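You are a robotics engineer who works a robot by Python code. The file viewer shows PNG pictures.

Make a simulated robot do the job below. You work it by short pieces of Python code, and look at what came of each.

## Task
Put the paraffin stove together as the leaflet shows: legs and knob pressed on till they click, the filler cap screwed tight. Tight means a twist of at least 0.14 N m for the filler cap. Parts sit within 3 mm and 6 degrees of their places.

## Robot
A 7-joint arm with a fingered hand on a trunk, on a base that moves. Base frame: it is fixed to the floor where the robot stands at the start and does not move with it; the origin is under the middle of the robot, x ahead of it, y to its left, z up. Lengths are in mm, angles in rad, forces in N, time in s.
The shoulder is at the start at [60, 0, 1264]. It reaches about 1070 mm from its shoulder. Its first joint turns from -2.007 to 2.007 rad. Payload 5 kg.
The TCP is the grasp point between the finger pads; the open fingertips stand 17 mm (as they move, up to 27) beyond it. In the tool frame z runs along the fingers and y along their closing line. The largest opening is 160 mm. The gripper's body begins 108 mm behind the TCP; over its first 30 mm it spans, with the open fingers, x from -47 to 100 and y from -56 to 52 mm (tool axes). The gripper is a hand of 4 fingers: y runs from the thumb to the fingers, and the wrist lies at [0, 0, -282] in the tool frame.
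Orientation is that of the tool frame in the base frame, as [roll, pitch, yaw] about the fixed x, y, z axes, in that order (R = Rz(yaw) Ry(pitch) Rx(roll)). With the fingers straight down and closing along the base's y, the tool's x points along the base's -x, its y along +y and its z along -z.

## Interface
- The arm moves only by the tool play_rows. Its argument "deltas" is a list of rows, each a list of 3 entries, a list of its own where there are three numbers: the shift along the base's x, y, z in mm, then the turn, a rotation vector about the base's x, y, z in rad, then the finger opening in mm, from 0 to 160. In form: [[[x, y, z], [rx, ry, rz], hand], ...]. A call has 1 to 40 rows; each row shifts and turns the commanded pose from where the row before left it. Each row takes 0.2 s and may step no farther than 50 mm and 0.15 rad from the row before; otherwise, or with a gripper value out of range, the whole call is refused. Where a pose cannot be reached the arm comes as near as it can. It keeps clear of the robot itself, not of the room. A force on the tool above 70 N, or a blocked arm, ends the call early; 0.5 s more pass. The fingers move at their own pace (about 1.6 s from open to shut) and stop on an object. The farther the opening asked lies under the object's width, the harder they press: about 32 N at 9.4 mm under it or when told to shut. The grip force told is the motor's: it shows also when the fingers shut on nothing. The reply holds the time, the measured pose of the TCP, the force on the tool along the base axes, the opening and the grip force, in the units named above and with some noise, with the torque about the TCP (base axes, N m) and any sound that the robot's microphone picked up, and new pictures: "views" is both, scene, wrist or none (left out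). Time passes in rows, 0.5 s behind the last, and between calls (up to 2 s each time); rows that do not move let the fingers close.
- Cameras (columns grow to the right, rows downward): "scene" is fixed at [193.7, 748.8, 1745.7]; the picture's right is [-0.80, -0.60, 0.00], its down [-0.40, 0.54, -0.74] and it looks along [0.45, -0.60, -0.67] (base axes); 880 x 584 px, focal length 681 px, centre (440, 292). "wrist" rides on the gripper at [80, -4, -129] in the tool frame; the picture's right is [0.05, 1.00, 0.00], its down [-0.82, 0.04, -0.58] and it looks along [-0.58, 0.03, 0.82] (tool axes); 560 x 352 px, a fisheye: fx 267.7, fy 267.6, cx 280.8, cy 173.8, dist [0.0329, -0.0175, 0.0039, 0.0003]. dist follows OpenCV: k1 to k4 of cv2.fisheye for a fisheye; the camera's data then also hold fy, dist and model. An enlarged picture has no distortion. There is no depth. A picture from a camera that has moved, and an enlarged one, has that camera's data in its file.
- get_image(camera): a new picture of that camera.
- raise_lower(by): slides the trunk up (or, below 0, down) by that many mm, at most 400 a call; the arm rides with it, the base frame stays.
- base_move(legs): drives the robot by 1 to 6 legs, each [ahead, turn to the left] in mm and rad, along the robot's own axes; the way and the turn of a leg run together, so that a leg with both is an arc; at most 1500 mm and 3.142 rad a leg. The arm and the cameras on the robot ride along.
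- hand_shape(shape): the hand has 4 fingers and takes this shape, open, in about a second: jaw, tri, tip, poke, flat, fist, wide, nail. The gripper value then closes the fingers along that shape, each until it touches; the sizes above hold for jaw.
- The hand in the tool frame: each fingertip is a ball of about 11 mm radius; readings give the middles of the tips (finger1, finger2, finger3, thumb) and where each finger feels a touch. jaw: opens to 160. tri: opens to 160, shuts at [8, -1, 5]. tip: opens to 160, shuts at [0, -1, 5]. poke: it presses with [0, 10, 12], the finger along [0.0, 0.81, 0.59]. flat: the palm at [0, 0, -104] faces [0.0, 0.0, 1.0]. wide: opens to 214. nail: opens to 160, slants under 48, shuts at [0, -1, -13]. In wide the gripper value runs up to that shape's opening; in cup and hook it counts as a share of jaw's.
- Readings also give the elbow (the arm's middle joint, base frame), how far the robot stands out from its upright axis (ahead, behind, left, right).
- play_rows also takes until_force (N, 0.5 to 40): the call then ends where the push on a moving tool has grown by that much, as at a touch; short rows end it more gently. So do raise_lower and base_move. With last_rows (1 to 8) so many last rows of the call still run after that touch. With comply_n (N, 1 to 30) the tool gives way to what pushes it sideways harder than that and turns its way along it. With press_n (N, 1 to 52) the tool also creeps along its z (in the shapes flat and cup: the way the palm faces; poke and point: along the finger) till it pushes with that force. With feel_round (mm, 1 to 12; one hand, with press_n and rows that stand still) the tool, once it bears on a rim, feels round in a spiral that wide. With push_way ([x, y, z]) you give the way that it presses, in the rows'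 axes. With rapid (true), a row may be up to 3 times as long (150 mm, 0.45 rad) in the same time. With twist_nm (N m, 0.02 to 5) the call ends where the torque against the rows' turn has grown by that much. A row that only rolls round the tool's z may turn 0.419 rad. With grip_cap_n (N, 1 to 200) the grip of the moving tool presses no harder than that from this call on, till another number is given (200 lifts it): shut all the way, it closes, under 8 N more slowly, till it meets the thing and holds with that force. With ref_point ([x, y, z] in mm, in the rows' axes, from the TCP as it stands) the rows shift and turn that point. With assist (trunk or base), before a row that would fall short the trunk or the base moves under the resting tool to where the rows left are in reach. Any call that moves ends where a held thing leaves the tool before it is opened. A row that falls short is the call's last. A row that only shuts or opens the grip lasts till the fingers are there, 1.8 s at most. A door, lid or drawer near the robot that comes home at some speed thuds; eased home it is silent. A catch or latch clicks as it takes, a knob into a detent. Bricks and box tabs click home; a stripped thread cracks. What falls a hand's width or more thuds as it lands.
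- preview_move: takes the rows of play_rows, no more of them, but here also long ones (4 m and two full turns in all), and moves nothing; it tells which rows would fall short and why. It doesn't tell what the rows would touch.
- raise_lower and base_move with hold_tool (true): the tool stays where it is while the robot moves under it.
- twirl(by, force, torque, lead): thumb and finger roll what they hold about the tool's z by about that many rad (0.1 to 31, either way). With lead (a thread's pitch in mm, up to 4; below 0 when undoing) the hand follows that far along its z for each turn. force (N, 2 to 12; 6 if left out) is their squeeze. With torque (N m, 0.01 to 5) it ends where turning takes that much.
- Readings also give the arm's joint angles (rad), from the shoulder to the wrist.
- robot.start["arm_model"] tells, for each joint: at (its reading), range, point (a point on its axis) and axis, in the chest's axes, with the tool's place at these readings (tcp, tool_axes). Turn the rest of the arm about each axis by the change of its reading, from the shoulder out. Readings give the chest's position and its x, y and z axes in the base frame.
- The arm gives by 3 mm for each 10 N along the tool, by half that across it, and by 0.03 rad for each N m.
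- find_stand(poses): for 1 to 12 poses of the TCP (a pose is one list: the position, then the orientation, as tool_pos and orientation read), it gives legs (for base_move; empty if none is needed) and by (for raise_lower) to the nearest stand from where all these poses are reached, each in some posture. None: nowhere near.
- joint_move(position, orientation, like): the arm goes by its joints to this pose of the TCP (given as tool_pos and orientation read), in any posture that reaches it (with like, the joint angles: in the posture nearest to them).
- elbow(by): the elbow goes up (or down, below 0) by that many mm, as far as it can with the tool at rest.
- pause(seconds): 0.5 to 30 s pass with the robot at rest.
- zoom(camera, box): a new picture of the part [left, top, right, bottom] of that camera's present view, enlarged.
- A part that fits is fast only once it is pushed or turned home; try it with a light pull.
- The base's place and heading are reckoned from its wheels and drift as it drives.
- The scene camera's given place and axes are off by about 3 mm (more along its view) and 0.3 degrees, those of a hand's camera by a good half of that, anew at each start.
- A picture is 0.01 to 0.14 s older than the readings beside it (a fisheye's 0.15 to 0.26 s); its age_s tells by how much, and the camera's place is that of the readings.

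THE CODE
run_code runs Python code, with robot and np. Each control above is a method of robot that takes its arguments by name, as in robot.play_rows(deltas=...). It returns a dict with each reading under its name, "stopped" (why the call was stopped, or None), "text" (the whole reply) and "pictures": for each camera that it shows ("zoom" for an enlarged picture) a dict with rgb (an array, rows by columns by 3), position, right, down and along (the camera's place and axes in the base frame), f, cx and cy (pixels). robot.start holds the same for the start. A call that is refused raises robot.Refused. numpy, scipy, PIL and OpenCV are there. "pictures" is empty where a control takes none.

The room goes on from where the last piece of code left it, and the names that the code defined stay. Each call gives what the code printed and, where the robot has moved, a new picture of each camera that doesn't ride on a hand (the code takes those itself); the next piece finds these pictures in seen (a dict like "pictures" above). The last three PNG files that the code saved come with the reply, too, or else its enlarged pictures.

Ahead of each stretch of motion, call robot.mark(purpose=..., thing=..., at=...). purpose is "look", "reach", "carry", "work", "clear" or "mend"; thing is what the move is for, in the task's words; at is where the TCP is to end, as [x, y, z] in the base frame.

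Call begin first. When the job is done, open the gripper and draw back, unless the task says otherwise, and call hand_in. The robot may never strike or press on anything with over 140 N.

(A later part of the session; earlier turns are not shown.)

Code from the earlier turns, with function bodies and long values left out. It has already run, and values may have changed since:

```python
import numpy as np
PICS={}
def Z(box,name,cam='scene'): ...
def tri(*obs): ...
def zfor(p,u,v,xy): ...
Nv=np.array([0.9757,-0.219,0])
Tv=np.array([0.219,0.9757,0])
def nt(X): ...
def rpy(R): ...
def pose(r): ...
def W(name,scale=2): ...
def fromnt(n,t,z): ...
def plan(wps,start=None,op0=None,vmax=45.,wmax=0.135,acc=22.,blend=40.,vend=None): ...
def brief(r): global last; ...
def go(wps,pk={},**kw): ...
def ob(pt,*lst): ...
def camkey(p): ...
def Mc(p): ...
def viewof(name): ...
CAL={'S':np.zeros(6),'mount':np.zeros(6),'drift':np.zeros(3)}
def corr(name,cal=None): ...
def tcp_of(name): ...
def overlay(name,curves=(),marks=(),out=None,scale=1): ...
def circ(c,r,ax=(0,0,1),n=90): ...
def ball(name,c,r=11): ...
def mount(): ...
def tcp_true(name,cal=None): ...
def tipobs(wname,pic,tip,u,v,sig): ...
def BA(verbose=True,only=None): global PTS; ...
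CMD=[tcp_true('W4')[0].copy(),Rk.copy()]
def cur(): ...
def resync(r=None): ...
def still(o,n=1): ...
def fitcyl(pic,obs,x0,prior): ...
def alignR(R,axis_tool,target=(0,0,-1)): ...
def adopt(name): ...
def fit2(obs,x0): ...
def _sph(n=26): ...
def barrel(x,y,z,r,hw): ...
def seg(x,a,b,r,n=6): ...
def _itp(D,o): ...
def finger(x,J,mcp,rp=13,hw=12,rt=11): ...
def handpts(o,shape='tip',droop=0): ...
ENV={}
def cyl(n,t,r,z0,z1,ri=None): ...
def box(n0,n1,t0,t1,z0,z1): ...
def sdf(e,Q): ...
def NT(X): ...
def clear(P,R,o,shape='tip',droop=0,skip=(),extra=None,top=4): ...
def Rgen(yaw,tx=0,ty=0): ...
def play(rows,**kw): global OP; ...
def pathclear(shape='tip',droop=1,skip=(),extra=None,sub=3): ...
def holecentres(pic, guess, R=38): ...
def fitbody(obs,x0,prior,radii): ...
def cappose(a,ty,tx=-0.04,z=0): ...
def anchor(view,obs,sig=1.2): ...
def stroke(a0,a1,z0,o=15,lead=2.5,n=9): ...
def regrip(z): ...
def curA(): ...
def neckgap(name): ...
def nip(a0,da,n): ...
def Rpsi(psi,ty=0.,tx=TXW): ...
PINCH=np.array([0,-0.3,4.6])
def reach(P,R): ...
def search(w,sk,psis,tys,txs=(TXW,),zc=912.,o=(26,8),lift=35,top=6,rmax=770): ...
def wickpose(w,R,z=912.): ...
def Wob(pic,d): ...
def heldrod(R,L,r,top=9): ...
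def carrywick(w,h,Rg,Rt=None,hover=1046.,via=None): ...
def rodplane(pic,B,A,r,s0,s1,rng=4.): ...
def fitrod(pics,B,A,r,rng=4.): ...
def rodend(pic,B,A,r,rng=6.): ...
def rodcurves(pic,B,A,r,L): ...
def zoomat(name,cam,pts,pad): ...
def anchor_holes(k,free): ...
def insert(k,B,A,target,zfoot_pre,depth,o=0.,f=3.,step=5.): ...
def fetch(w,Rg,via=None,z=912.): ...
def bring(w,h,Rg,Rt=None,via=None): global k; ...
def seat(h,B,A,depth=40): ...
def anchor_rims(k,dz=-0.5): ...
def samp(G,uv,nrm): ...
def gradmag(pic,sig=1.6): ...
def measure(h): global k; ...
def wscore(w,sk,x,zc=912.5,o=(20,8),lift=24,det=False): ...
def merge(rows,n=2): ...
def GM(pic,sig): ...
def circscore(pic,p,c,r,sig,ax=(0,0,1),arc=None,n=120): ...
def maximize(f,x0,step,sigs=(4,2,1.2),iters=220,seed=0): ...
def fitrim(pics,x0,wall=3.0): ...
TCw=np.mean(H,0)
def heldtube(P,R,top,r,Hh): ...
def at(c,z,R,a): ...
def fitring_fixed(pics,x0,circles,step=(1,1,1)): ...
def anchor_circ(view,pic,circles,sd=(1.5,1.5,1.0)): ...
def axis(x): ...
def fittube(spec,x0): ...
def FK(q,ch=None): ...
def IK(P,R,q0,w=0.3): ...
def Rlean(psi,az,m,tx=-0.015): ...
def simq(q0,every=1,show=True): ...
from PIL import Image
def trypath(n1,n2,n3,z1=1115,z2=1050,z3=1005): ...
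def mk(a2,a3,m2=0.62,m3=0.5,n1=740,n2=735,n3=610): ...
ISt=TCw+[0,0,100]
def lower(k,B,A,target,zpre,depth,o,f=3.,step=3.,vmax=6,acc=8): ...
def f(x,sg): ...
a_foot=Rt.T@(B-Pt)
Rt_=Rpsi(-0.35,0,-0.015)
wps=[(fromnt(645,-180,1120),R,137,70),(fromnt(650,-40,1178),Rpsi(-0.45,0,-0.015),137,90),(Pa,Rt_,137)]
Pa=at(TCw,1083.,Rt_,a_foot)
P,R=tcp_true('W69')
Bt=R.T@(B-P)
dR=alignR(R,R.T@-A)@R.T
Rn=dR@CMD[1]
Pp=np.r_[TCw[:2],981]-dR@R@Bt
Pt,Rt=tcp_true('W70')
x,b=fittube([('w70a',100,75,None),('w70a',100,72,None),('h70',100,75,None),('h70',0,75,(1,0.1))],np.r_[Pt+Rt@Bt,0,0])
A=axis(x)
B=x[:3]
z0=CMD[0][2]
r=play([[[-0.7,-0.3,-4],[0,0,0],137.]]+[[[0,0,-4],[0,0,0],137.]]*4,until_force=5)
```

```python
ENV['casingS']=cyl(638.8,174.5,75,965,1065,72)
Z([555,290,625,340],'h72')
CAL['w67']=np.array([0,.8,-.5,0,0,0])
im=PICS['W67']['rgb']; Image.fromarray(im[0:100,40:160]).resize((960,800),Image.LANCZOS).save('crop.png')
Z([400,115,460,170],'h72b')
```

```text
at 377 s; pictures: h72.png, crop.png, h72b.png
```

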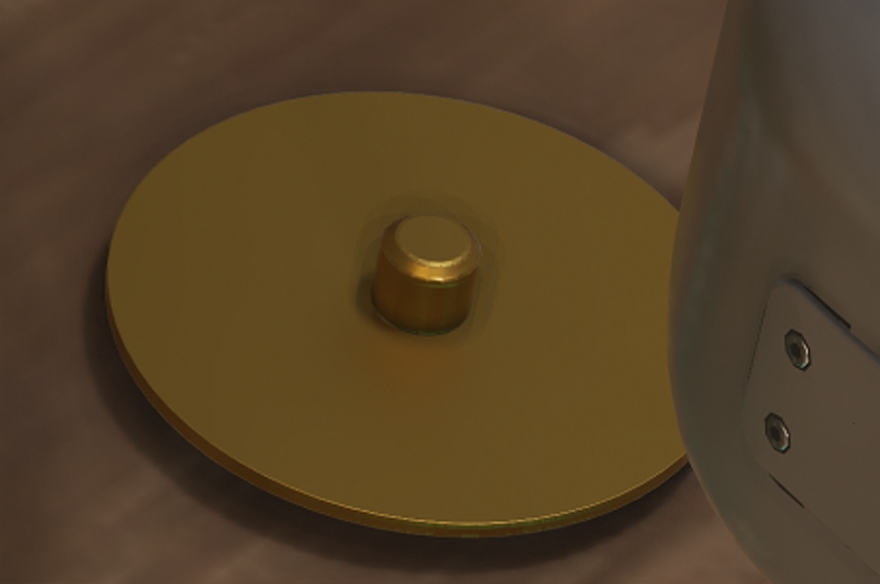

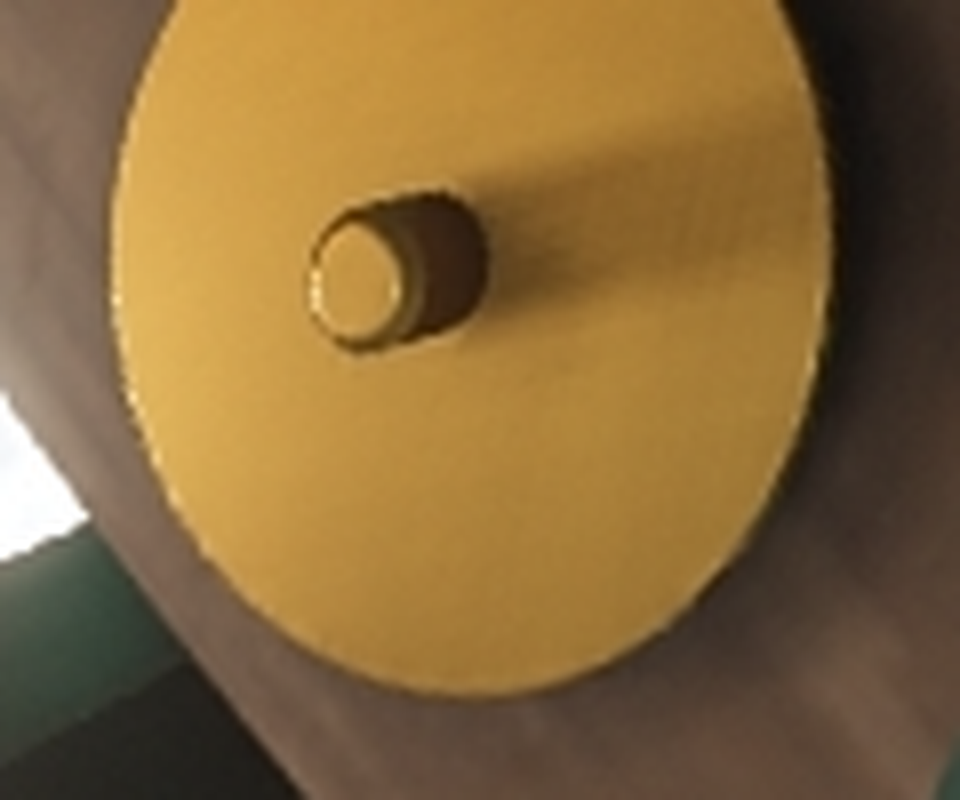

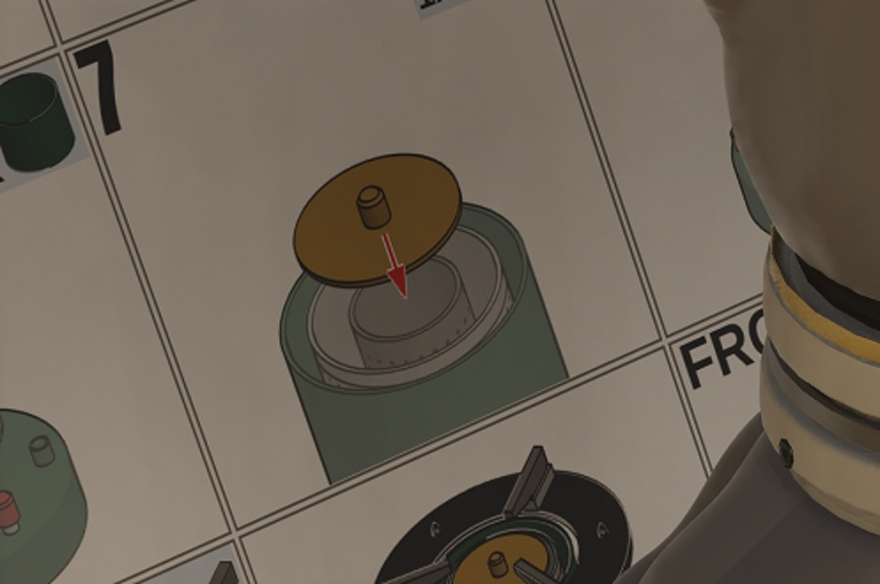

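```python
Zs=np.array([524.3,-158.3,850.])
def f(x,sg):
    s=0
    for pic in('h72','W67','W68'):
        p=corr(pic); s+=circscore(pic,p,x[:3],x[3],sg if pic=='h72' else sg*0.45)
    return s
x,b=maximize(f,np.r_[Zs,47],[2,2,2,1],sigs=(8,4,2)); print(x,nt(x[:3]),b)
SPd=x.copy()
ph=corr('h72'); pw=corr('W67')
top=tri((ph,433,238),(pw,40+355/8-.5,280/8-.5)); print(top)
print(zfor(ph,433,238,x[:2]))
overlay('h72',[circ(x[:3],x[3]),circ(x[:3],7.5),circ(x[:3]+[0,0,12],7.5),circ(x[:3]+[0,0,14],5.8),circ(x[:3]-[0,0,3],x[3])])
overlay('W67',[circ(x[:3],x[3]),circ(x[:3]+[0,0,14],5.8)],scale=2)
```

```text
[ 524.16 -157.72  850.73   50.08] [545.96 -39.09 850.73] 1.1847126276235287
(array([ 524.64, -157.95,  864.53]), [0.42, 0.42])
[ 524.13 -157.73  865.04]
at 377 s; pictures: h72_o.png, W67_o.png
```

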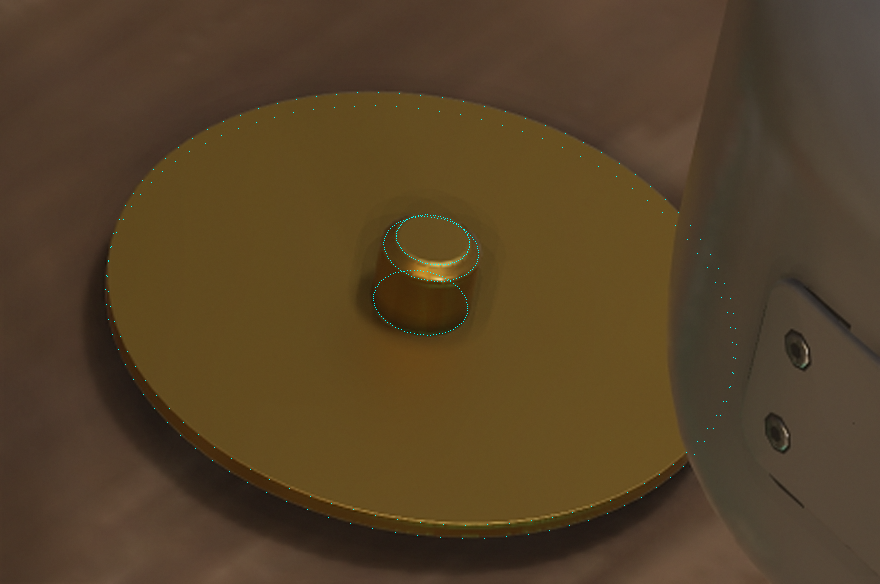

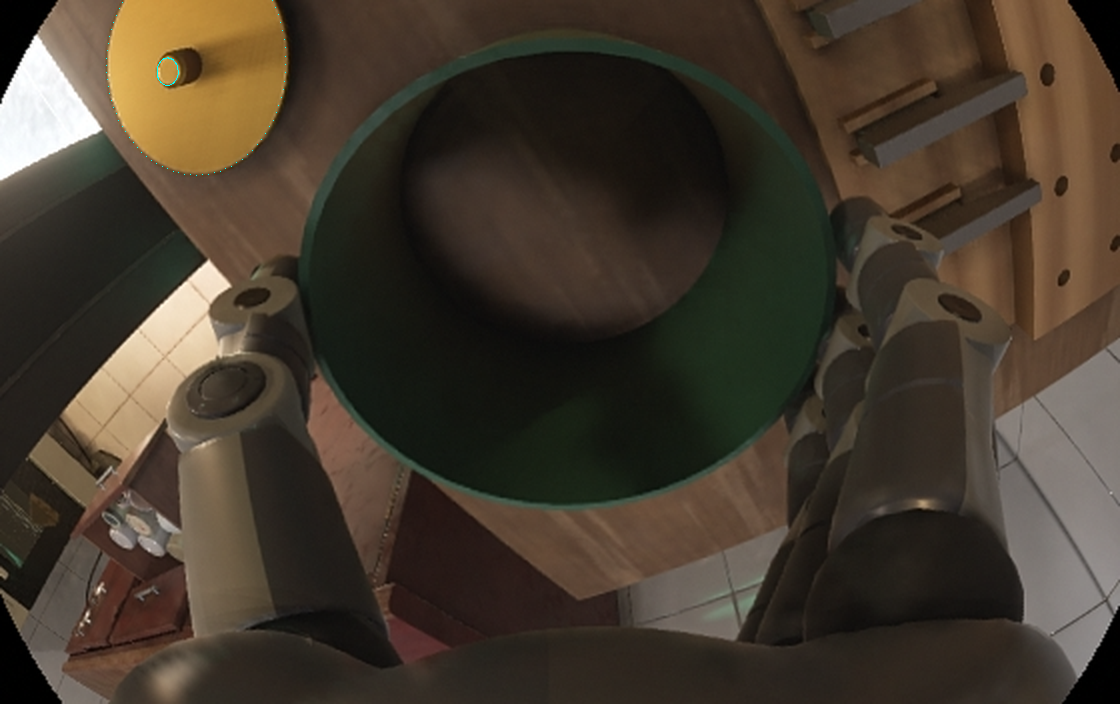

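```python
ENV['spreader']=cyl(546,-39.1,50,840,851); ENV['sknob']=cyl(546,-39.1,7.5,851,865)
P,R=cur()
Rs=Rpsi(-1.5,-0.2,-0.06); Gs=np.r_[SPd[:2],862.3]-Rs@PINCH
print(reach(Gs,Rs),clear(Gs,Rs,30,'tip',0,top=5),clear(Gs,Rs,14,'tip',1,top=5))
wps=[(P+[0,0,48],R,160,18),(fromnt(610,10,1108),Rpsi(-0.95,-0.12,-0.04),100,60),(Gs+[0,0,110],Rs,36,60),(Gs+[0,0,32],Rs,32)]
rows=plan(wps,op0=160); pc=pathclear('tip',0); print(len(rows),pc,[round(reach(*p[:2])) for p in plan.poses]); pv=robot.preview_move(deltas=rows); print(pv['text'][:300])
_=simq(last['joint angles'],every=3)
```

```text
342.54030158984557 [(-0.5, 'spreader', 'thtip'), (6.8, 'sknob', 'f2tip'), (10.5, 'table', 'thtip'), (16.6, 'tank', 'th'), (27.5, 'knob', 'th')] [(-1.1, 'sknob', 'thtip'), (-0.1, 'spreader', 'thtip'), (10.9, 'table', 'thtip'), (22.0, 'tank', 'th'), (33.6, 'knob', 'th')]
14 [(1.4, 1, 'casingS', 'f2tip'), (17.4, 1, 'outerS', 'f2tip'), (23.4, 14, 'sknob', 'thtip'), (26.7, 14, 'knob', 'th'), (31.3, 14, 'spreader', 'thtip')] [398, 401, 407, 399, 388, 380, 373, 364, 352, 339, 330, 327, 324, 330, 333]
every row is in reach
fingertips at the last pose, as now bent (base frame): [[539.0, -245.0, 890.0], [510.0, -245.0, 898.0], [481.0, -235.0, 902.0], [535.0, -80.0, 888.0]]
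3 [0.39, 0.17, 0.99, 2.28, -0.49, 0.92, 0.86] 0.0 399
6 [0.53, 0.07, 0.87, 2.35, -0.44, 0.96, 0.93] 0.0 373
9 [0.52, 0.22, 0.72, 2.45, -0.57, 0.82, 1.38] 0.0 339
12 [0.34, 0.49, 0.43, 2.49, -0.8, 0.55, 1.92] 0.0 324
at 377 s; pictures: scene
```

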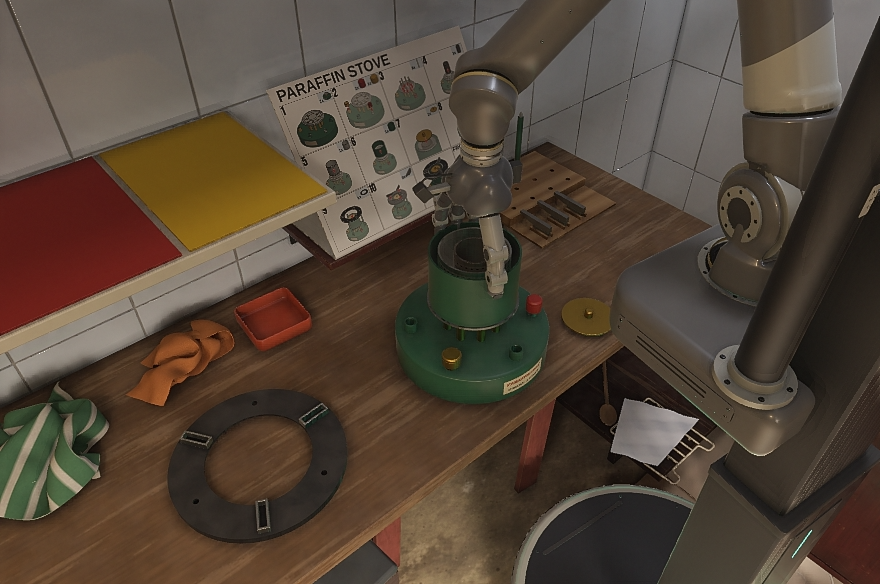

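```python
wps[0]=(P+2*R[:,1]+[0,0,48],R,160,18)
robot.mark(purpose='clear',thing='casing',at=list(map(float,wps[0][0])))
r=robot.hand_shape(shape='tip'); OP=160.; brief(r)
robot.mark(purpose='reach',thing='spreader',at=list(map(float,Gs)))
r=go(wps,pk=dict(acc=16))
W('W73'); CAL['w73']=np.array([0,.8,-.5,0,0,0]); zoomat('w73a','wrist',circ(SPd[:3],52),8)
zoomat('h73','scene',np.r_[circ(TCw,80),circ(TCw+[0,0,105],76)],6)
overlay('h73',[circ(TCw,75),circ(TCw+[0,0,100],75),circ(TCw+[0,0,100],59),circ(TCw+[0,0,100],34)])
def f(x,sg):
    p=corr('w73a'); return 2*circscore('w73a',p,x[:3],50,sg)+circscore('w73a',p,x[:3]+[0,0,14],5.7,sg)
x,b=maximize(f,SPd[:3],[1,1,1]); print(x,x-SPd[:3])
overlay('w73a',[circ(x,50),circ(x+[0,0,14],5.7),circ(x,7.5)])
```

```text
time_s: 377.6 | tool_pos: [659.2, 30.4, 1058.3] | orientation: [3.116, -0.004, 0.993] | contact_force: [-0.7, -0.1, -0.7] | moment: [0.0, -0.04, 0.0] | grip_width: 159.2 | finger_force: 0.0 | fingertips: [[30.2, 118.8, -10.1], [-0.3, 90.1, 7.0], [-30.2, 118.0, -9.1], [0.1, -89.9, 4.7]] | joint angles: [0.237, 0.337, 0.913, 2.281, -0.663, 0.791, 1.026]
time_s: 381.1 | tool_pos: [524.1, -161.2, 899.0] | orientation: [3.082, 0.198, -0.164] | contact_force: [0.3, 1.0, 0.7] | moment: [-0.01, -0.02, 0.0] | grip_width: 32.5 | finger_force: 0.1 | fingertips: [[30.2, 122.7, -13.0], [0.1, 21.8, 4.3], [-30.2, 119.4, -10.3], [-0.1, -29.0, 2.5]] | joint angles: [0.26, 0.616, 0.323, 2.468, -0.923, 0.447, 2.087] | joints allow a turn about the tool's z of: [3.142, -5.236]
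   meas-cmd [-0.96 -3.32  0.18] [0.001, -0.002, -0.002]
[ 525.6  -158.8   851.46] [ 1.44 -1.09  0.73]
at 381 s; pictures: scene, h73.png, h73_o.png, w73a_o.png
```

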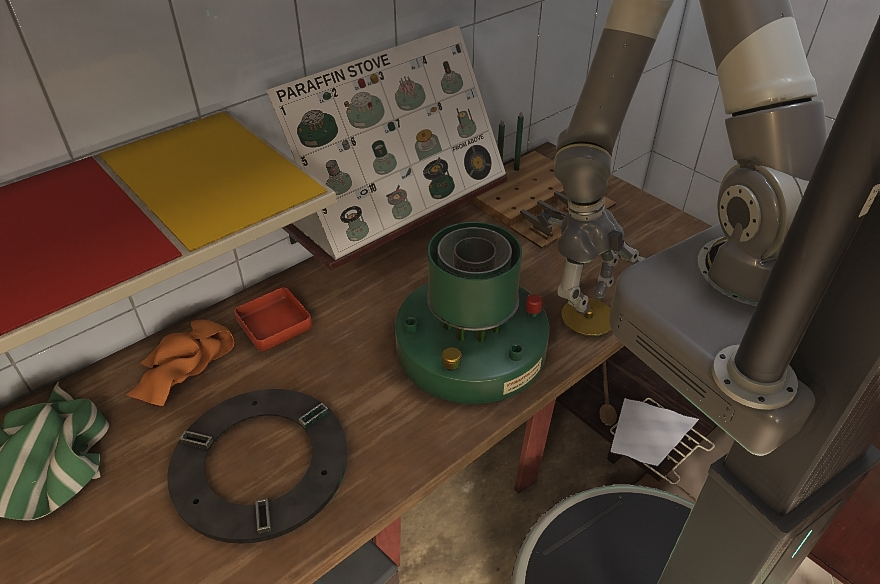

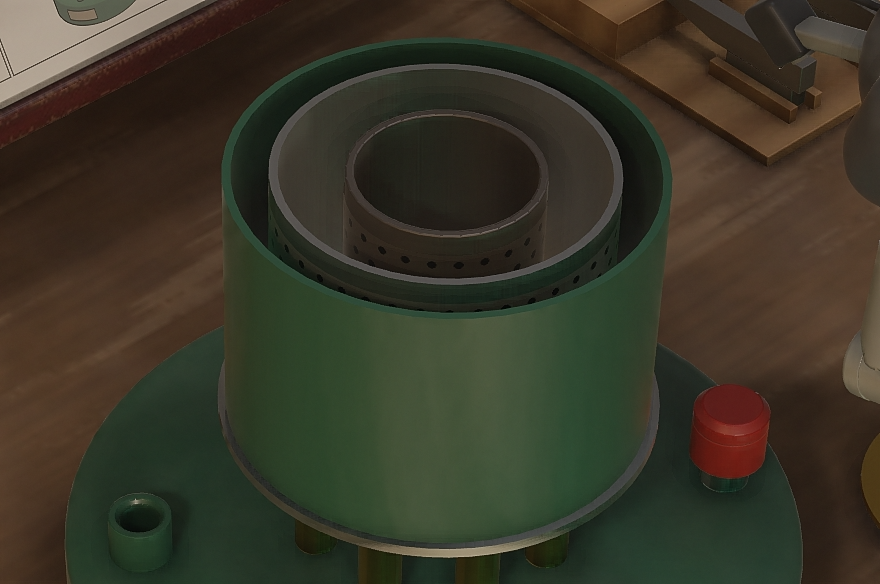

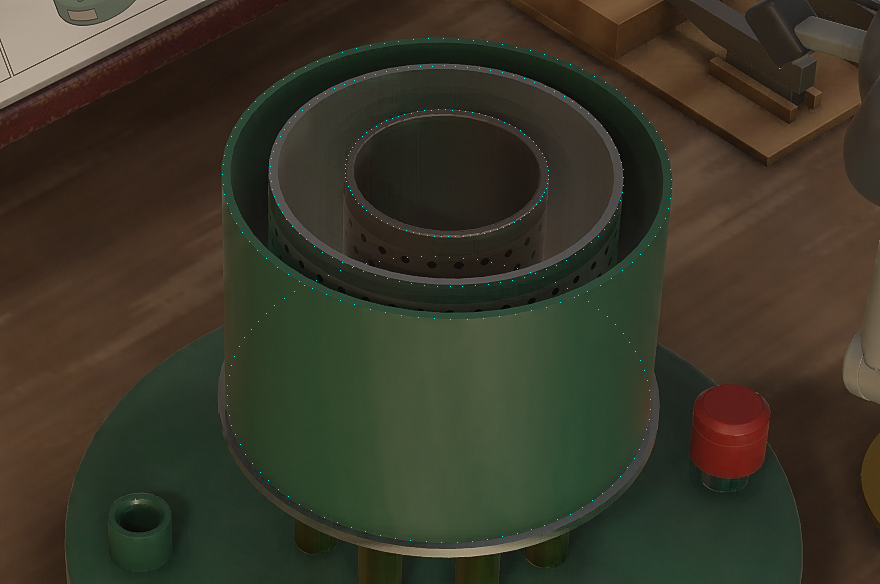

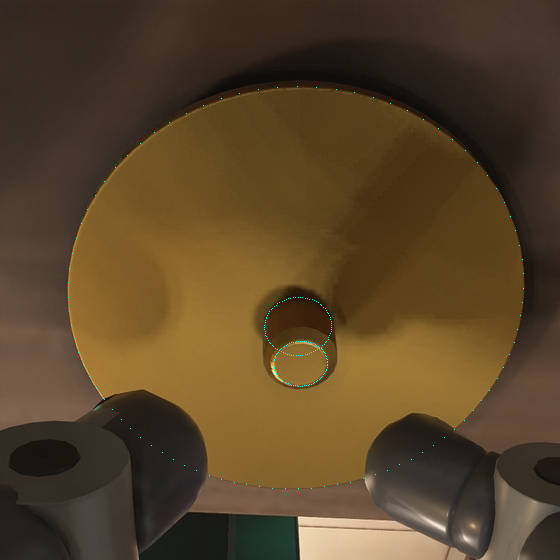

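```python
SPw=x.copy(); adopt('W73'); CMD[1]=Rs.copy()
pin=np.array([0,-1.8,3.6])
Pg=SPw+[0,0,11.5]-Rs@pin
r=go([(Pg+[0,0,4],Rs,32)],pk=dict(vmax=14,acc=10,vend=5))
r=play([[[0,0,-1.5],[0,0,0],32.]]*5,until_force=1.5)
print(CMD[0]-Pg)
W('W74'); zoomat('h74','scene',circ(SPd[:3]+[0,0,10],60),4)
```

```text
time_s: 382.3 | tool_pos: [523.9, -162.3, 872.1] | orientation: [3.084, 0.195, -0.161] | contact_force: [0.3, 0.7, 6.9] | moment: [0.24, -0.05, 0.05] | grip_width: 32.3 | finger_force: 0.0 | fingertips: [[29.4, 122.7, -12.0], [0.5, 25.6, 6.1], [-29.6, 121.2, -12.9], [0.3, -28.9, 4.2]] | touch: [-, -, -, [8.0, -32.4, 18.2]] | joint angles: [0.187, 0.695, 0.237, 2.44, -0.97, 0.367, 2.169] | joints allow a turn about the tool's z of: [2.967, -5.411]
   meas-cmd [-2.17 -1.82  1.51] [0.003, -0.005, 0.0]
time_s: 383.2 | tool_pos: [524.0, -162.0, 872.0] | orientation: [3.091, 0.197, -0.161] | contact_force: [-0.6, -0.2, 2.7] | moment: [0.08, -0.02, -0.01] | grip_width: 32.2 | finger_force: 0.1 | fingertips: [[29.4, 122.7, -12.0], [0.5, 25.6, 6.1], [-29.6, 121.2, -12.9], [-0.2, -27.8, 3.9]] | touch: [-, -, -, [8.3, -32.3, 19.1]] | joint angles: [0.195, 0.695, 0.241, 2.442, -0.967, 0.363, 2.161] | joints allow a turn about the tool's z of: [2.967, -5.411] | stopped in row 2: the force on the tool changed by as much as was asked; the commanded pose now lies on the row's line, as far along as the tool got
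[0. 0. 4.]
at 383 s; pictures: scene, W74.png, h74.png
```

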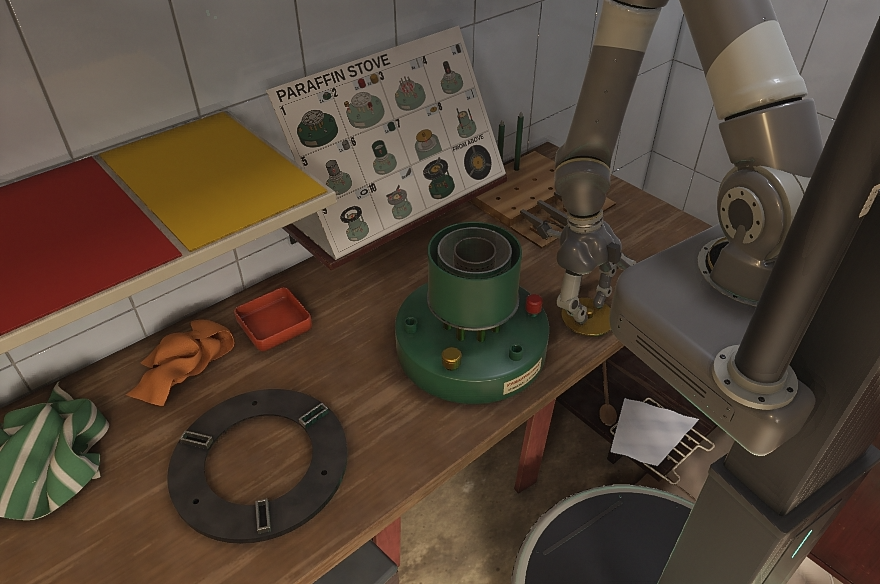

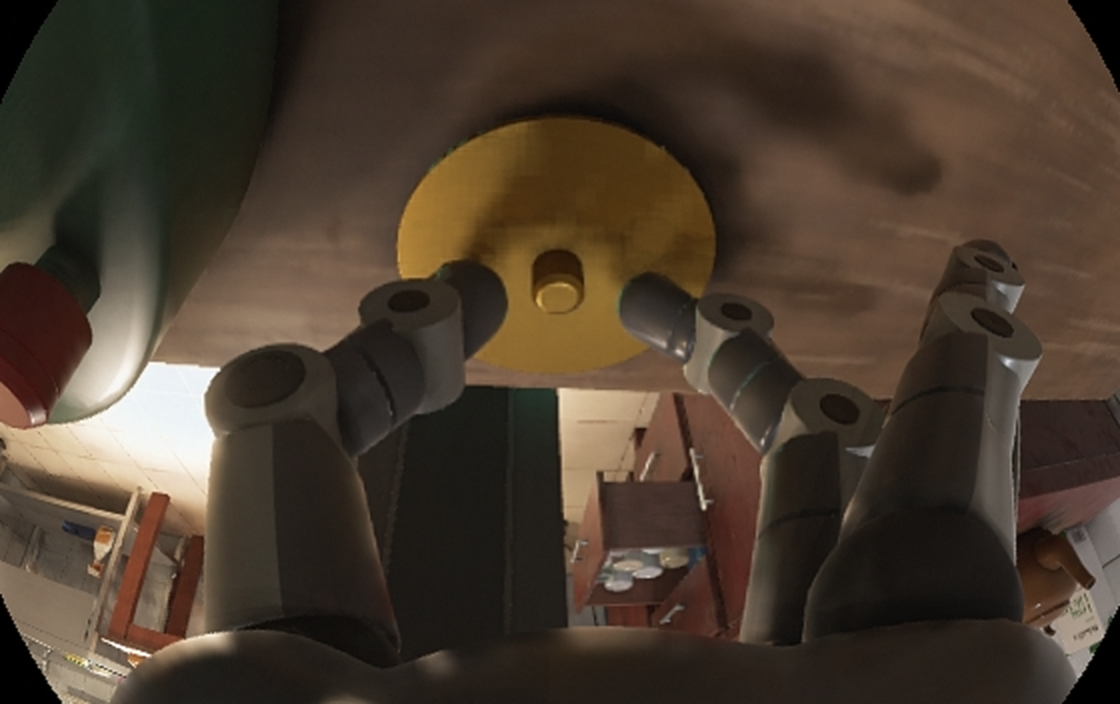

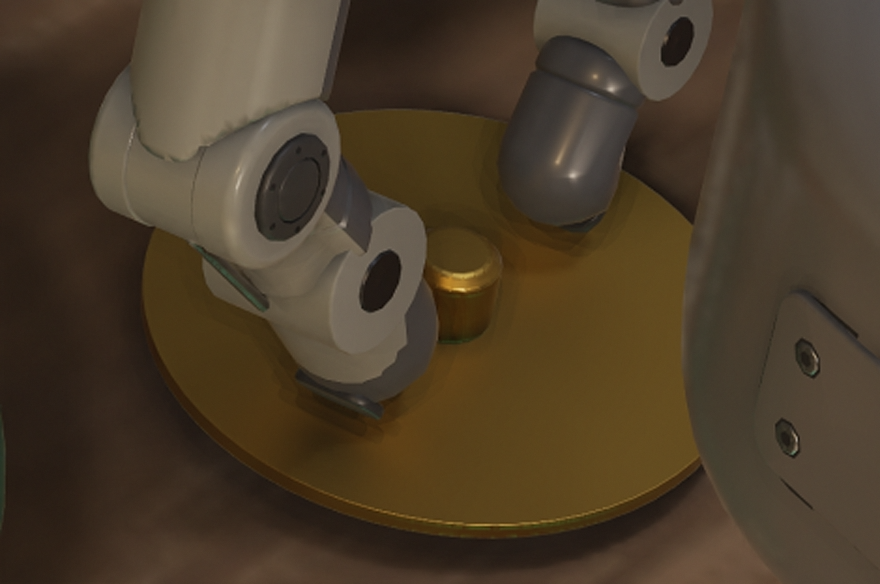

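```python
r=play(still(20)+still(6)+still(6,2),grip_cap_n=8); print(r['touch'])
W('W75'); Z([230,100,330,190],'w75a','wrist')
robot.mark(purpose='carry',thing='spreader',at=[661.9,30.7,1088.])
r=play([[[0,0,d],[0,0,0],6.] for d in(2,3,3,2)]+still(6,3)); print(r['touch'])
W('W76'); Z([230,100,330,190],'w76a','wrist'); zoomat('h76','scene',circ(SPd[:3]+[0,0,10],60),4)
```

```text
time_s: 385.0 | tool_pos: [524.3, -162.4, 872.3] | orientation: [3.079, 0.196, -0.164] | contact_force: [-0.5, 0.4, 2.6] | mean force: [-0.02, 0.3, 1.58] | moment: [0.02, -0.05, 0.0] | grip_width: 15.0 | finger_force: 5.4 | fingertips: [[30.2, 107.7, -2.1], [-0.1, 13.8, 4.0], [-30.3, 106.9, -2.0], [-0.2, -19.2, 3.2]] | touch: [-, [1.3, 5.6, 9.8], -, [1.7, -9.4, 8.9]] | joint angles: [0.173, 0.693, 0.229, 2.443, -0.972, 0.363, 2.178] | joints allow a turn about the tool's z of: [2.967, -5.411]
   meas-cmd [-1.77 -1.92  1.71] [-0.002, -0.003, -0.002]
[None, [1.3, 5.6, 9.8], None, [1.7, -9.4, 8.9]]
time_s: 386.3 | tool_pos: [524.6, -163.0, 877.6] | orientation: [3.079, 0.196, -0.164] | contact_force: [-0.1, -1.3, -1.2] | moment: [0.02, -0.02, -0.01] | grip_width: 7.7 | finger_force: 8.2 | fingertips: [[29.9, 119.0, -11.4], [0.4, 9.1, 3.5], [-29.8, 120.6, -10.1], [0.5, -15.0, 3.3]] | joint angles: [0.19, 0.674, 0.246, 2.449, -0.956, 0.382, 2.152] | joints allow a turn about the tool's z of: [2.967, -5.411] | stopped in row 4: the held thing left the tool; the commanded pose is now the measured one
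Traceback (most recent call last):
  File "code123", line 4, in <module>
    r=play([[[0,0,d],[0,0,0],6.] for d in(2,3,3,2)]+still(6,3)); print(r['touch'])
                                                                       ~^^^^^^^^^
KeyError: 'touch'
at 386 s; pictures: scene, W75.png, w75a.png
```

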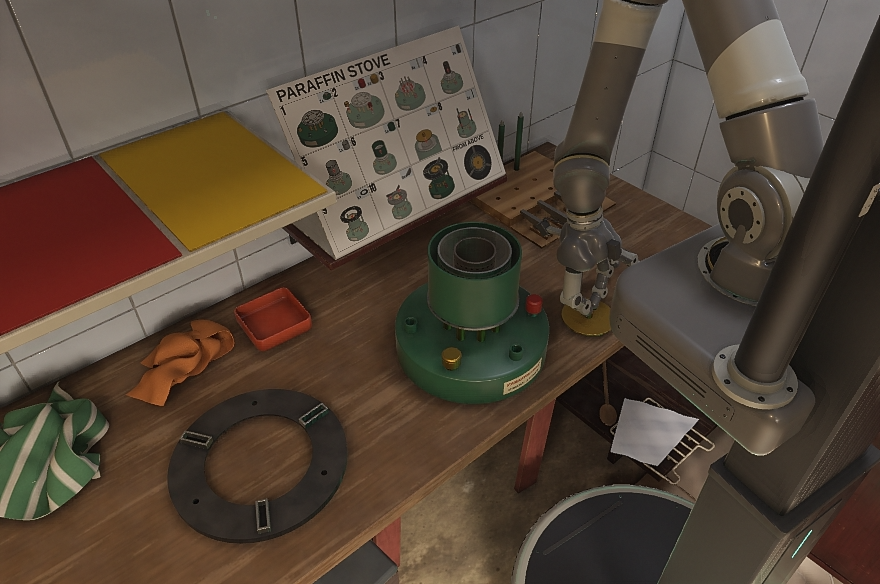

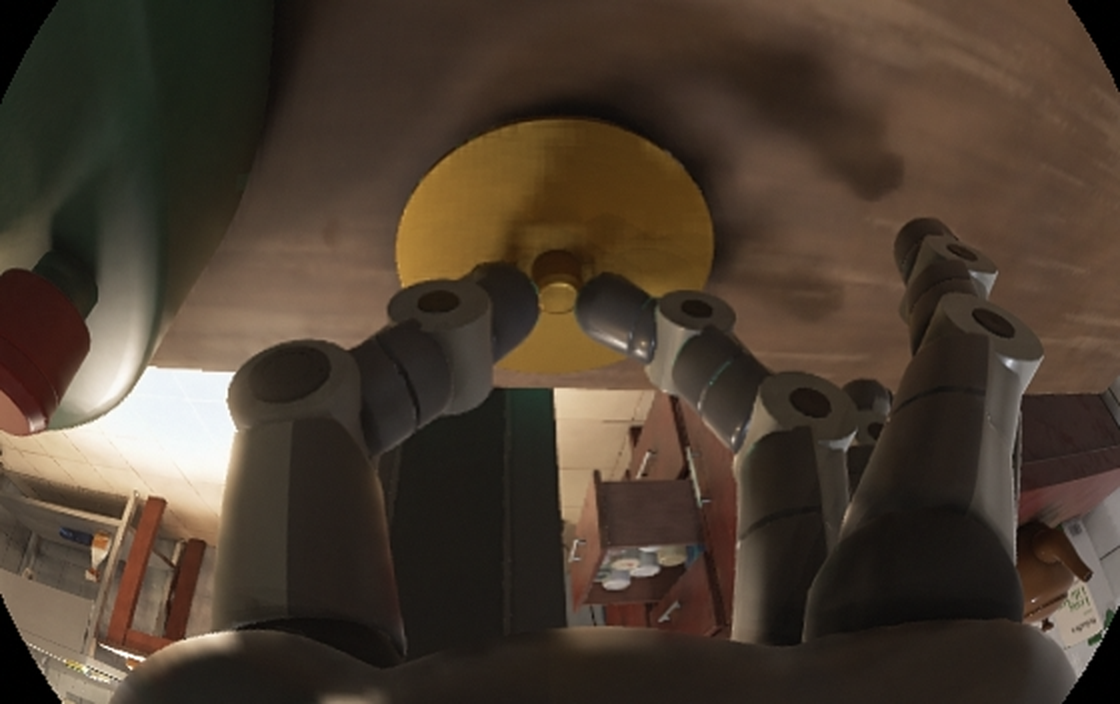

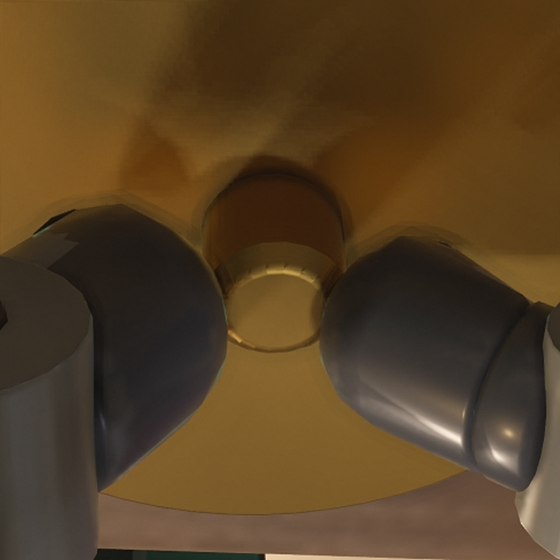

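```python
P,R=cur()
Rs2=Rpsi(-1.5,-0.11,-0.03)
Pu=P+[0,0,15]-6*Tv+4*Nv
print(reach(Pu,Rs2),clear(Pu,Rs2,160,'tip',0),clear(Pu,Rs2,100,'tip',0))
rows=plan([(Pu,Rs2,40)],vmax=12,acc=10); pv=robot.preview_move(deltas=rows); print(pv['text'][:200])
if 'every row' in pv['text'] and clear(Pu,Rs2,160,'tip',0)[0][0]>8:
    robot.mark(purpose='mend',thing='spreader',at=list(map(float,SPd[:3])))
    r=play(rows)
    r=robot.hand_shape(shape='nail'); OP=160.; brief(r)
    r=go([(np.r_[SPd[:2],882.],Rs2,28)],pk=dict(vmax=45,acc=25))
    W('W77'); Z([200,90,360,220],'w77a','wrist'); zoomat('h77','scene',circ(SPd[:3]+[0,0,25],60),4)
```

```text
316.4026004499081 [(8.9, 'tank', 'th'), (21.2, 'knob', 'th'), (34.1, 'table', 'thtip'), (35.3, 'spreader', 'thtip')] [(24.0, 'spreader', 'thtip'), (24.5, 'tank', 'th'), (26.0, 'knob', 'th'), (35.0, 'table', 'thtip')]
every row is in reach
fingertips at the last pose, as now bent (base frame): [[541.0, -289.0, 902.0], [526.0, -177.0, 890.0], [482.0, -280.0, 909.0], [529.0, -156.0, 892.0]]
time_s: 387.5 | tool_pos: [527.0, -169.7, 894.3] | orientation: [3.111, 0.107, -0.149] | contact_force: [0.1, -1.1, 1.0] | moment: [0.04, -0.01, 0.01] | grip_width: 38.3 | finger_force: 0.2 | fingertips: [[30.8, 125.1, -14.3], [-0.4, 30.0, 7.4], [-29.5, 124.6, -14.6], [0.1, -31.6, 3.6]] | joint angles: [0.227, 0.595, 0.225, 2.513, -0.97, 0.267, 2.164] | joints allow a turn about the tool's z of: [3.142, -5.411]
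   meas-cmd [-0.19  0.03  1.7 ] [-0.001, -0.003, 0.004]
time_s: 388.4 | tool_pos: [527.1, -169.3, 894.1] | orientation: [3.109, 0.109, -0.15] | contact_force: [0.0, 0.3, 0.9] | moment: [0.03, -0.01, 0.01] | grip_width: 159.8 | finger_force: 0.2 | fingertips: [[30.8, 125.1, -14.3], [0.5, 89.0, 7.0], [-29.5, 124.6, -14.6], [0.4, -88.1, 5.6]] | joint angles: [0.225, 0.597, 0.223, 2.512, -0.97, 0.267, 2.166]
time_s: 392.5 | tool_pos: [525.8, -157.2, 882.9] | orientation: [3.109, 0.109, -0.15] | contact_force: [-0.2, 0.4, 0.5] | moment: [0.02, -0.01, 0.0] | grip_width: 28.7 | finger_force: 0.1 | fingertips: [[29.8, 124.9, -14.1], [-0.1, 23.7, -12.5], [-30.2, 121.0, -12.8], [0.9, -28.4, -14.4]] | joint angles: [0.126, 0.621, 0.155, 2.52, -0.986, 0.206, 2.255] | joints allow a turn about the tool's z of: [3.142, -5.411]
   meas-cmd [1.64 0.52 0.9 ] [-0.003, -0.001, 0.004]
at 392 s; pictures: scene, W77.png, w77a.png, h77.png
```

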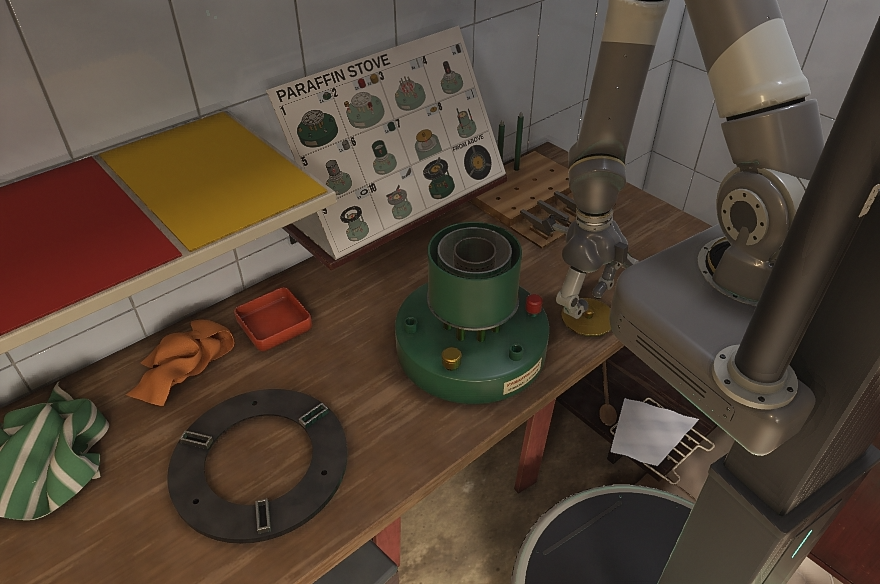

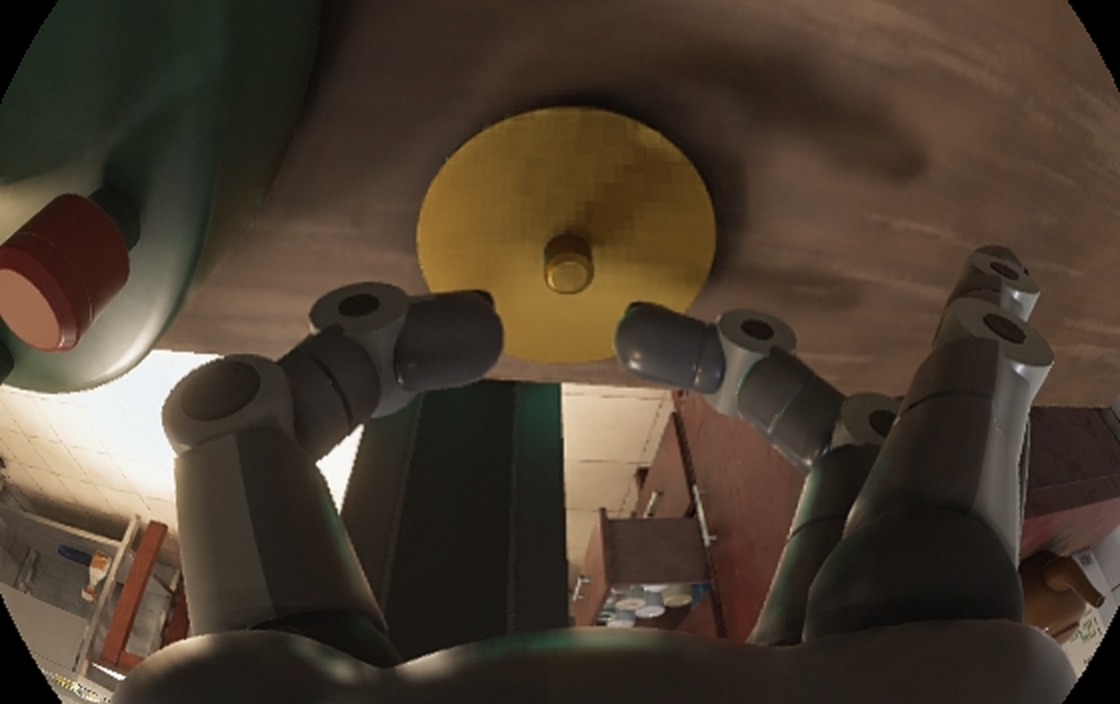

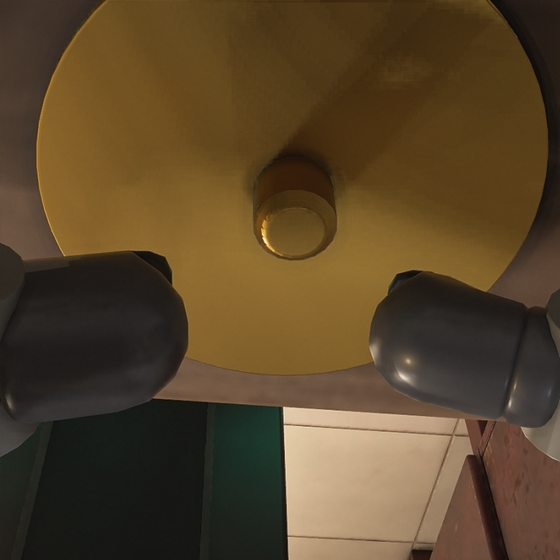

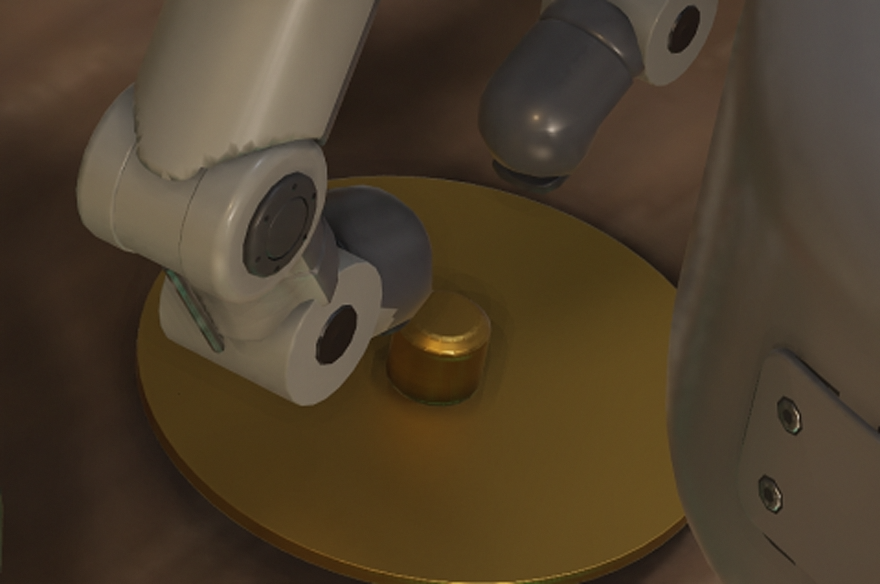

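```python
CAL['w77']=np.array([0,.8,-.5,0,0,0])
def f(x,sg):
    p=corr('w77a'); return 2*circscore('w77a',p,x[:3],50,sg)+circscore('w77a',p,x[:3]+[0,0,14],5.7,sg)+circscore('w77a',p,x[:3]+[0,0,12],7.5,sg)
x,b=maximize(f,SPd[:3]+[1,0,0],[1,1,1]); print(x,x-SPd[:3]); SPw=x.copy()
overlay('w77a',[circ(x,50),circ(x+[0,0,14],5.7),circ(x,7.5)])
adopt('W77'); CMD[1]=Rs2.copy()
pin=np.array([0.3,-1.8,-13.5]); Pg=SPw+[0,0,13]-Rs2@pin; print(Pg,CMD[0])
r=go([(Pg+[0,0,7],Rs2,28)],pk=dict(vmax=12,acc=10,vend=5))
r=play([[[0,0,-2.],[0,0,0],28.]]*5,until_force=2)
print(CMD[0]-Pg)
W('W78'); Z([200,90,360,220],'w78a','wrist')
```

```text
[ 524.03 -158.63  850.27] [-0.13 -0.91 -0.46]
[ 521.94 -160.54  849.95] [ 524.67 -156.15  882.38]
time_s: 393.8 | tool_pos: [522.3, -161.6, 858.6] | orientation: [3.109, 0.109, -0.15] | contact_force: [1.1, -0.3, 0.3] | moment: [0.03, 0.03, -0.02] | grip_width: 28.4 | finger_force: 0.1 | fingertips: [[29.8, 124.9, -14.1], [-0.1, 23.7, -12.5], [-30.3, 123.2, -13.2], [-0.6, -27.7, -13.9]] | joint angles: [0.005, 0.703, 0.017, 2.498, -1.004, 0.087, 2.339] | joints allow a turn about the tool's z of: [3.142, -5.585]
   meas-cmd [ 0.36 -1.06  1.65] [-0.003, -0.001, 0.004]
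time_s: 395.4 | tool_pos: [521.9, -161.2, 851.4] | orientation: [3.109, 0.108, -0.15] | contact_force: [0.1, -0.2, 1.0] | moment: [0.0, 0.0, 0.0] | grip_width: 28.3 | finger_force: 0.0 | fingertips: [[29.8, 124.9, -14.1], [-0.1, 23.7, -12.5], [-30.3, 123.2, -13.2], [-0.6, -27.7, -13.9]] | touch: [-, -, -, [6.6, -19.1, -2.3]] | joint angles: [-0.038, 0.73, -0.021, 2.489, -0.993, 0.051, 2.358] | joints allow a turn about the tool's z of: [3.142, -5.76] | stopped in row 5: the force on the tool changed by as much as was asked; the commanded pose now lies on the row's line, as far along as the tool got
[0.   0.   1.44]
at 395 s; pictures: scene, w77a_o.png, W78.png, w78a.png
```

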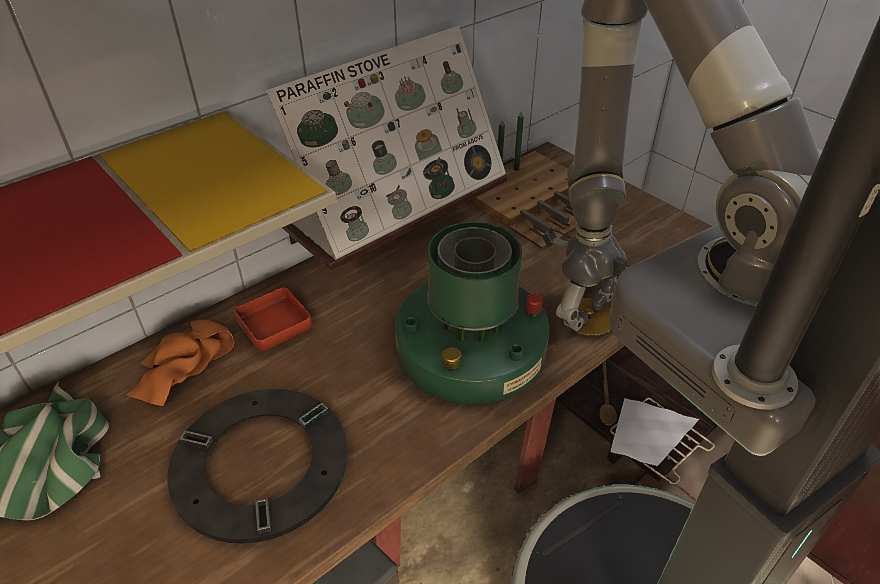

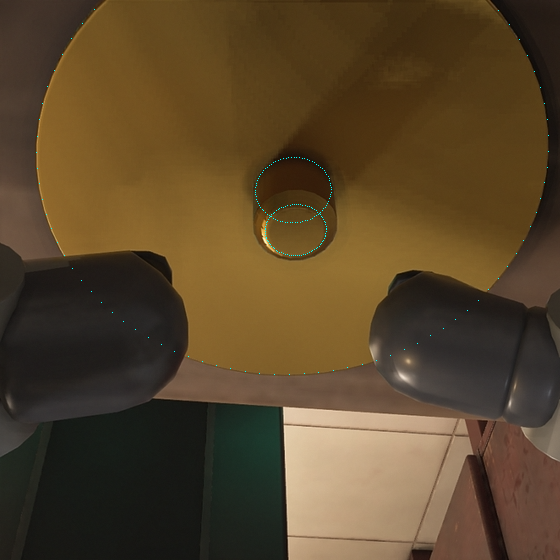

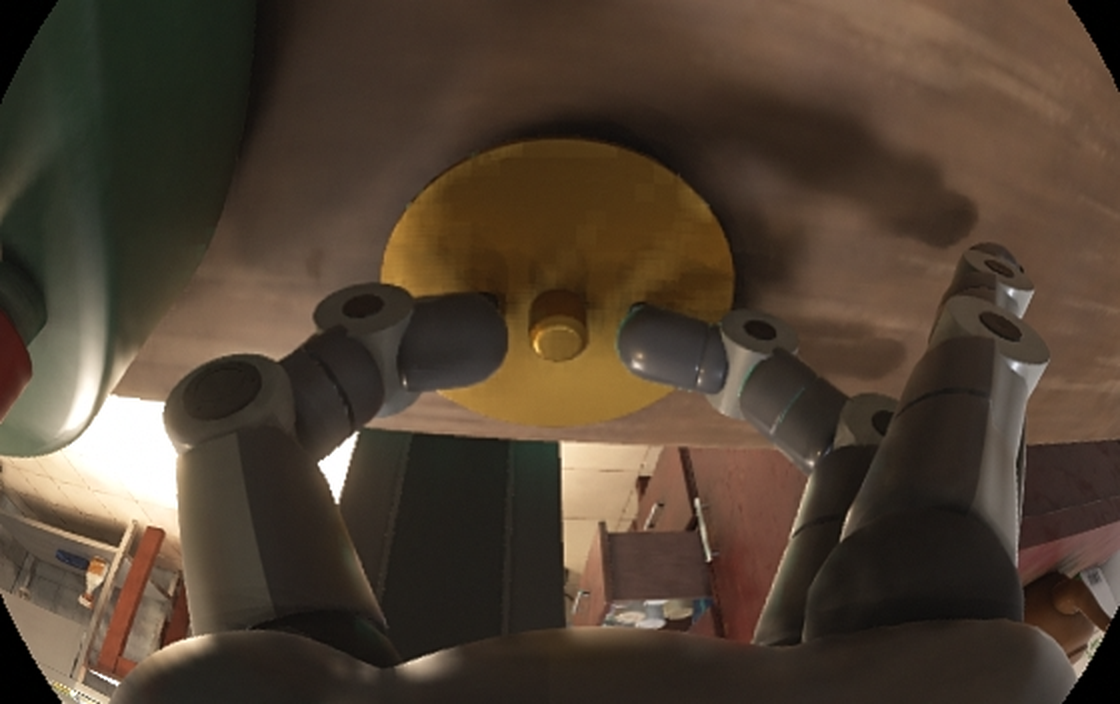

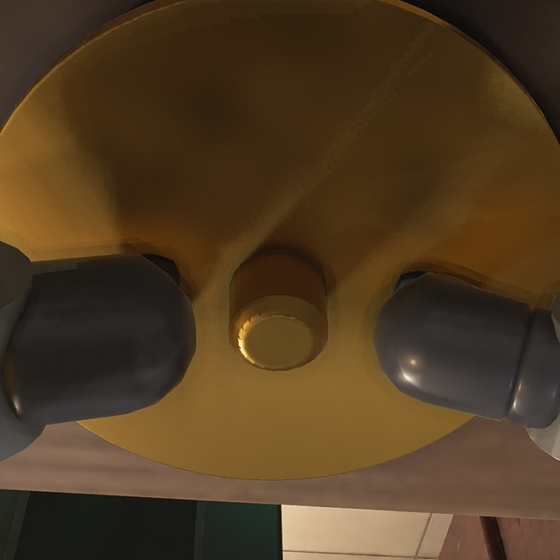

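```python
Pc,Rc_=cur(); Pm0=pose(last)[0]
r=play(still(0,3),grip_cap_n=8,press_n=3); print(r.get('touch'))
CMD[0]=Pc+(pose(r)[0]-Pm0); CMD[1]=Rc_
W('W79'); Z([200,90,360,220],'w79a','wrist')
robot.mark(purpose='carry',thing='spreader',at=[661.9,30.7,1070.])
r=play([[[0,0,d],[0,0,0],0.] for d in(3,4,4,3)]+still(0,2)); print(r.get('touch'))
W('W80'); Z([200,90,360,220],'w80a','wrist'); zoomat('h80','scene',circ(SPd[:3]+[0,0,15],60),4)
```

```text
time_s: 398.0 | tool_pos: [521.3, -162.8, 849.4] | orientation: [3.104, 0.108, -0.153] | contact_force: [-0.1, -1.8, 3.1] | mean force: [-0.65, -0.17, 3.59] | moment: [-0.23, -0.02, -0.01] | grip_width: 11.4 | finger_force: 8.0 | fingertips: [[30.4, 102.2, 0.7], [0.0, 14.9, -12.2], [-30.1, 108.0, -2.1], [0.1, -20.1, -15.4]] | touch: [[31.1, 101.3, 9.8], [0.2, 5.7, -13.3], -, [1.2, -10.5, -12.7]] | joint angles: [-0.059, 0.731, -0.038, 2.491, -0.988, 0.042, 2.368] | joints allow a turn about the tool's z of: [3.142, -5.76]
[[31.1, 101.3, 9.8], [0.2, 5.7, -13.3], None, [1.2, -10.5, -12.7]]
time_s: 399.3 | tool_pos: [523.0, -161.6, 862.9] | orientation: [3.11, 0.11, -0.149] | contact_force: [-0.4, -0.2, -1.3] | mean force: [0.27, 0.23, -0.88] | moment: [0.0, 0.03, 0.0] | grip_width: 11.5 | finger_force: 8.0 | fingertips: [[29.0, 95.4, 5.0], [0.0, 14.9, -12.2], [-30.1, 108.0, -2.1], [0.1, -20.1, -15.4]] | touch: [-, [0.2, 5.9, -12.0], -, [0.0, -10.2, -13.8]] | joint angles: [0.021, 0.688, 0.035, 2.505, -0.993, 0.105, 2.316] | joints allow a turn about the tool's z of: [3.142, -5.585]
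   meas-cmd [ 1.66  0.54 -0.49] [-0.001, 0.0, 0.004]
[None, [0.2, 5.9, -12.0], None, [0.0, -10.2, -13.8]]
at 399 s; pictures: scene, W80.png, w80a.png, h80.png
```

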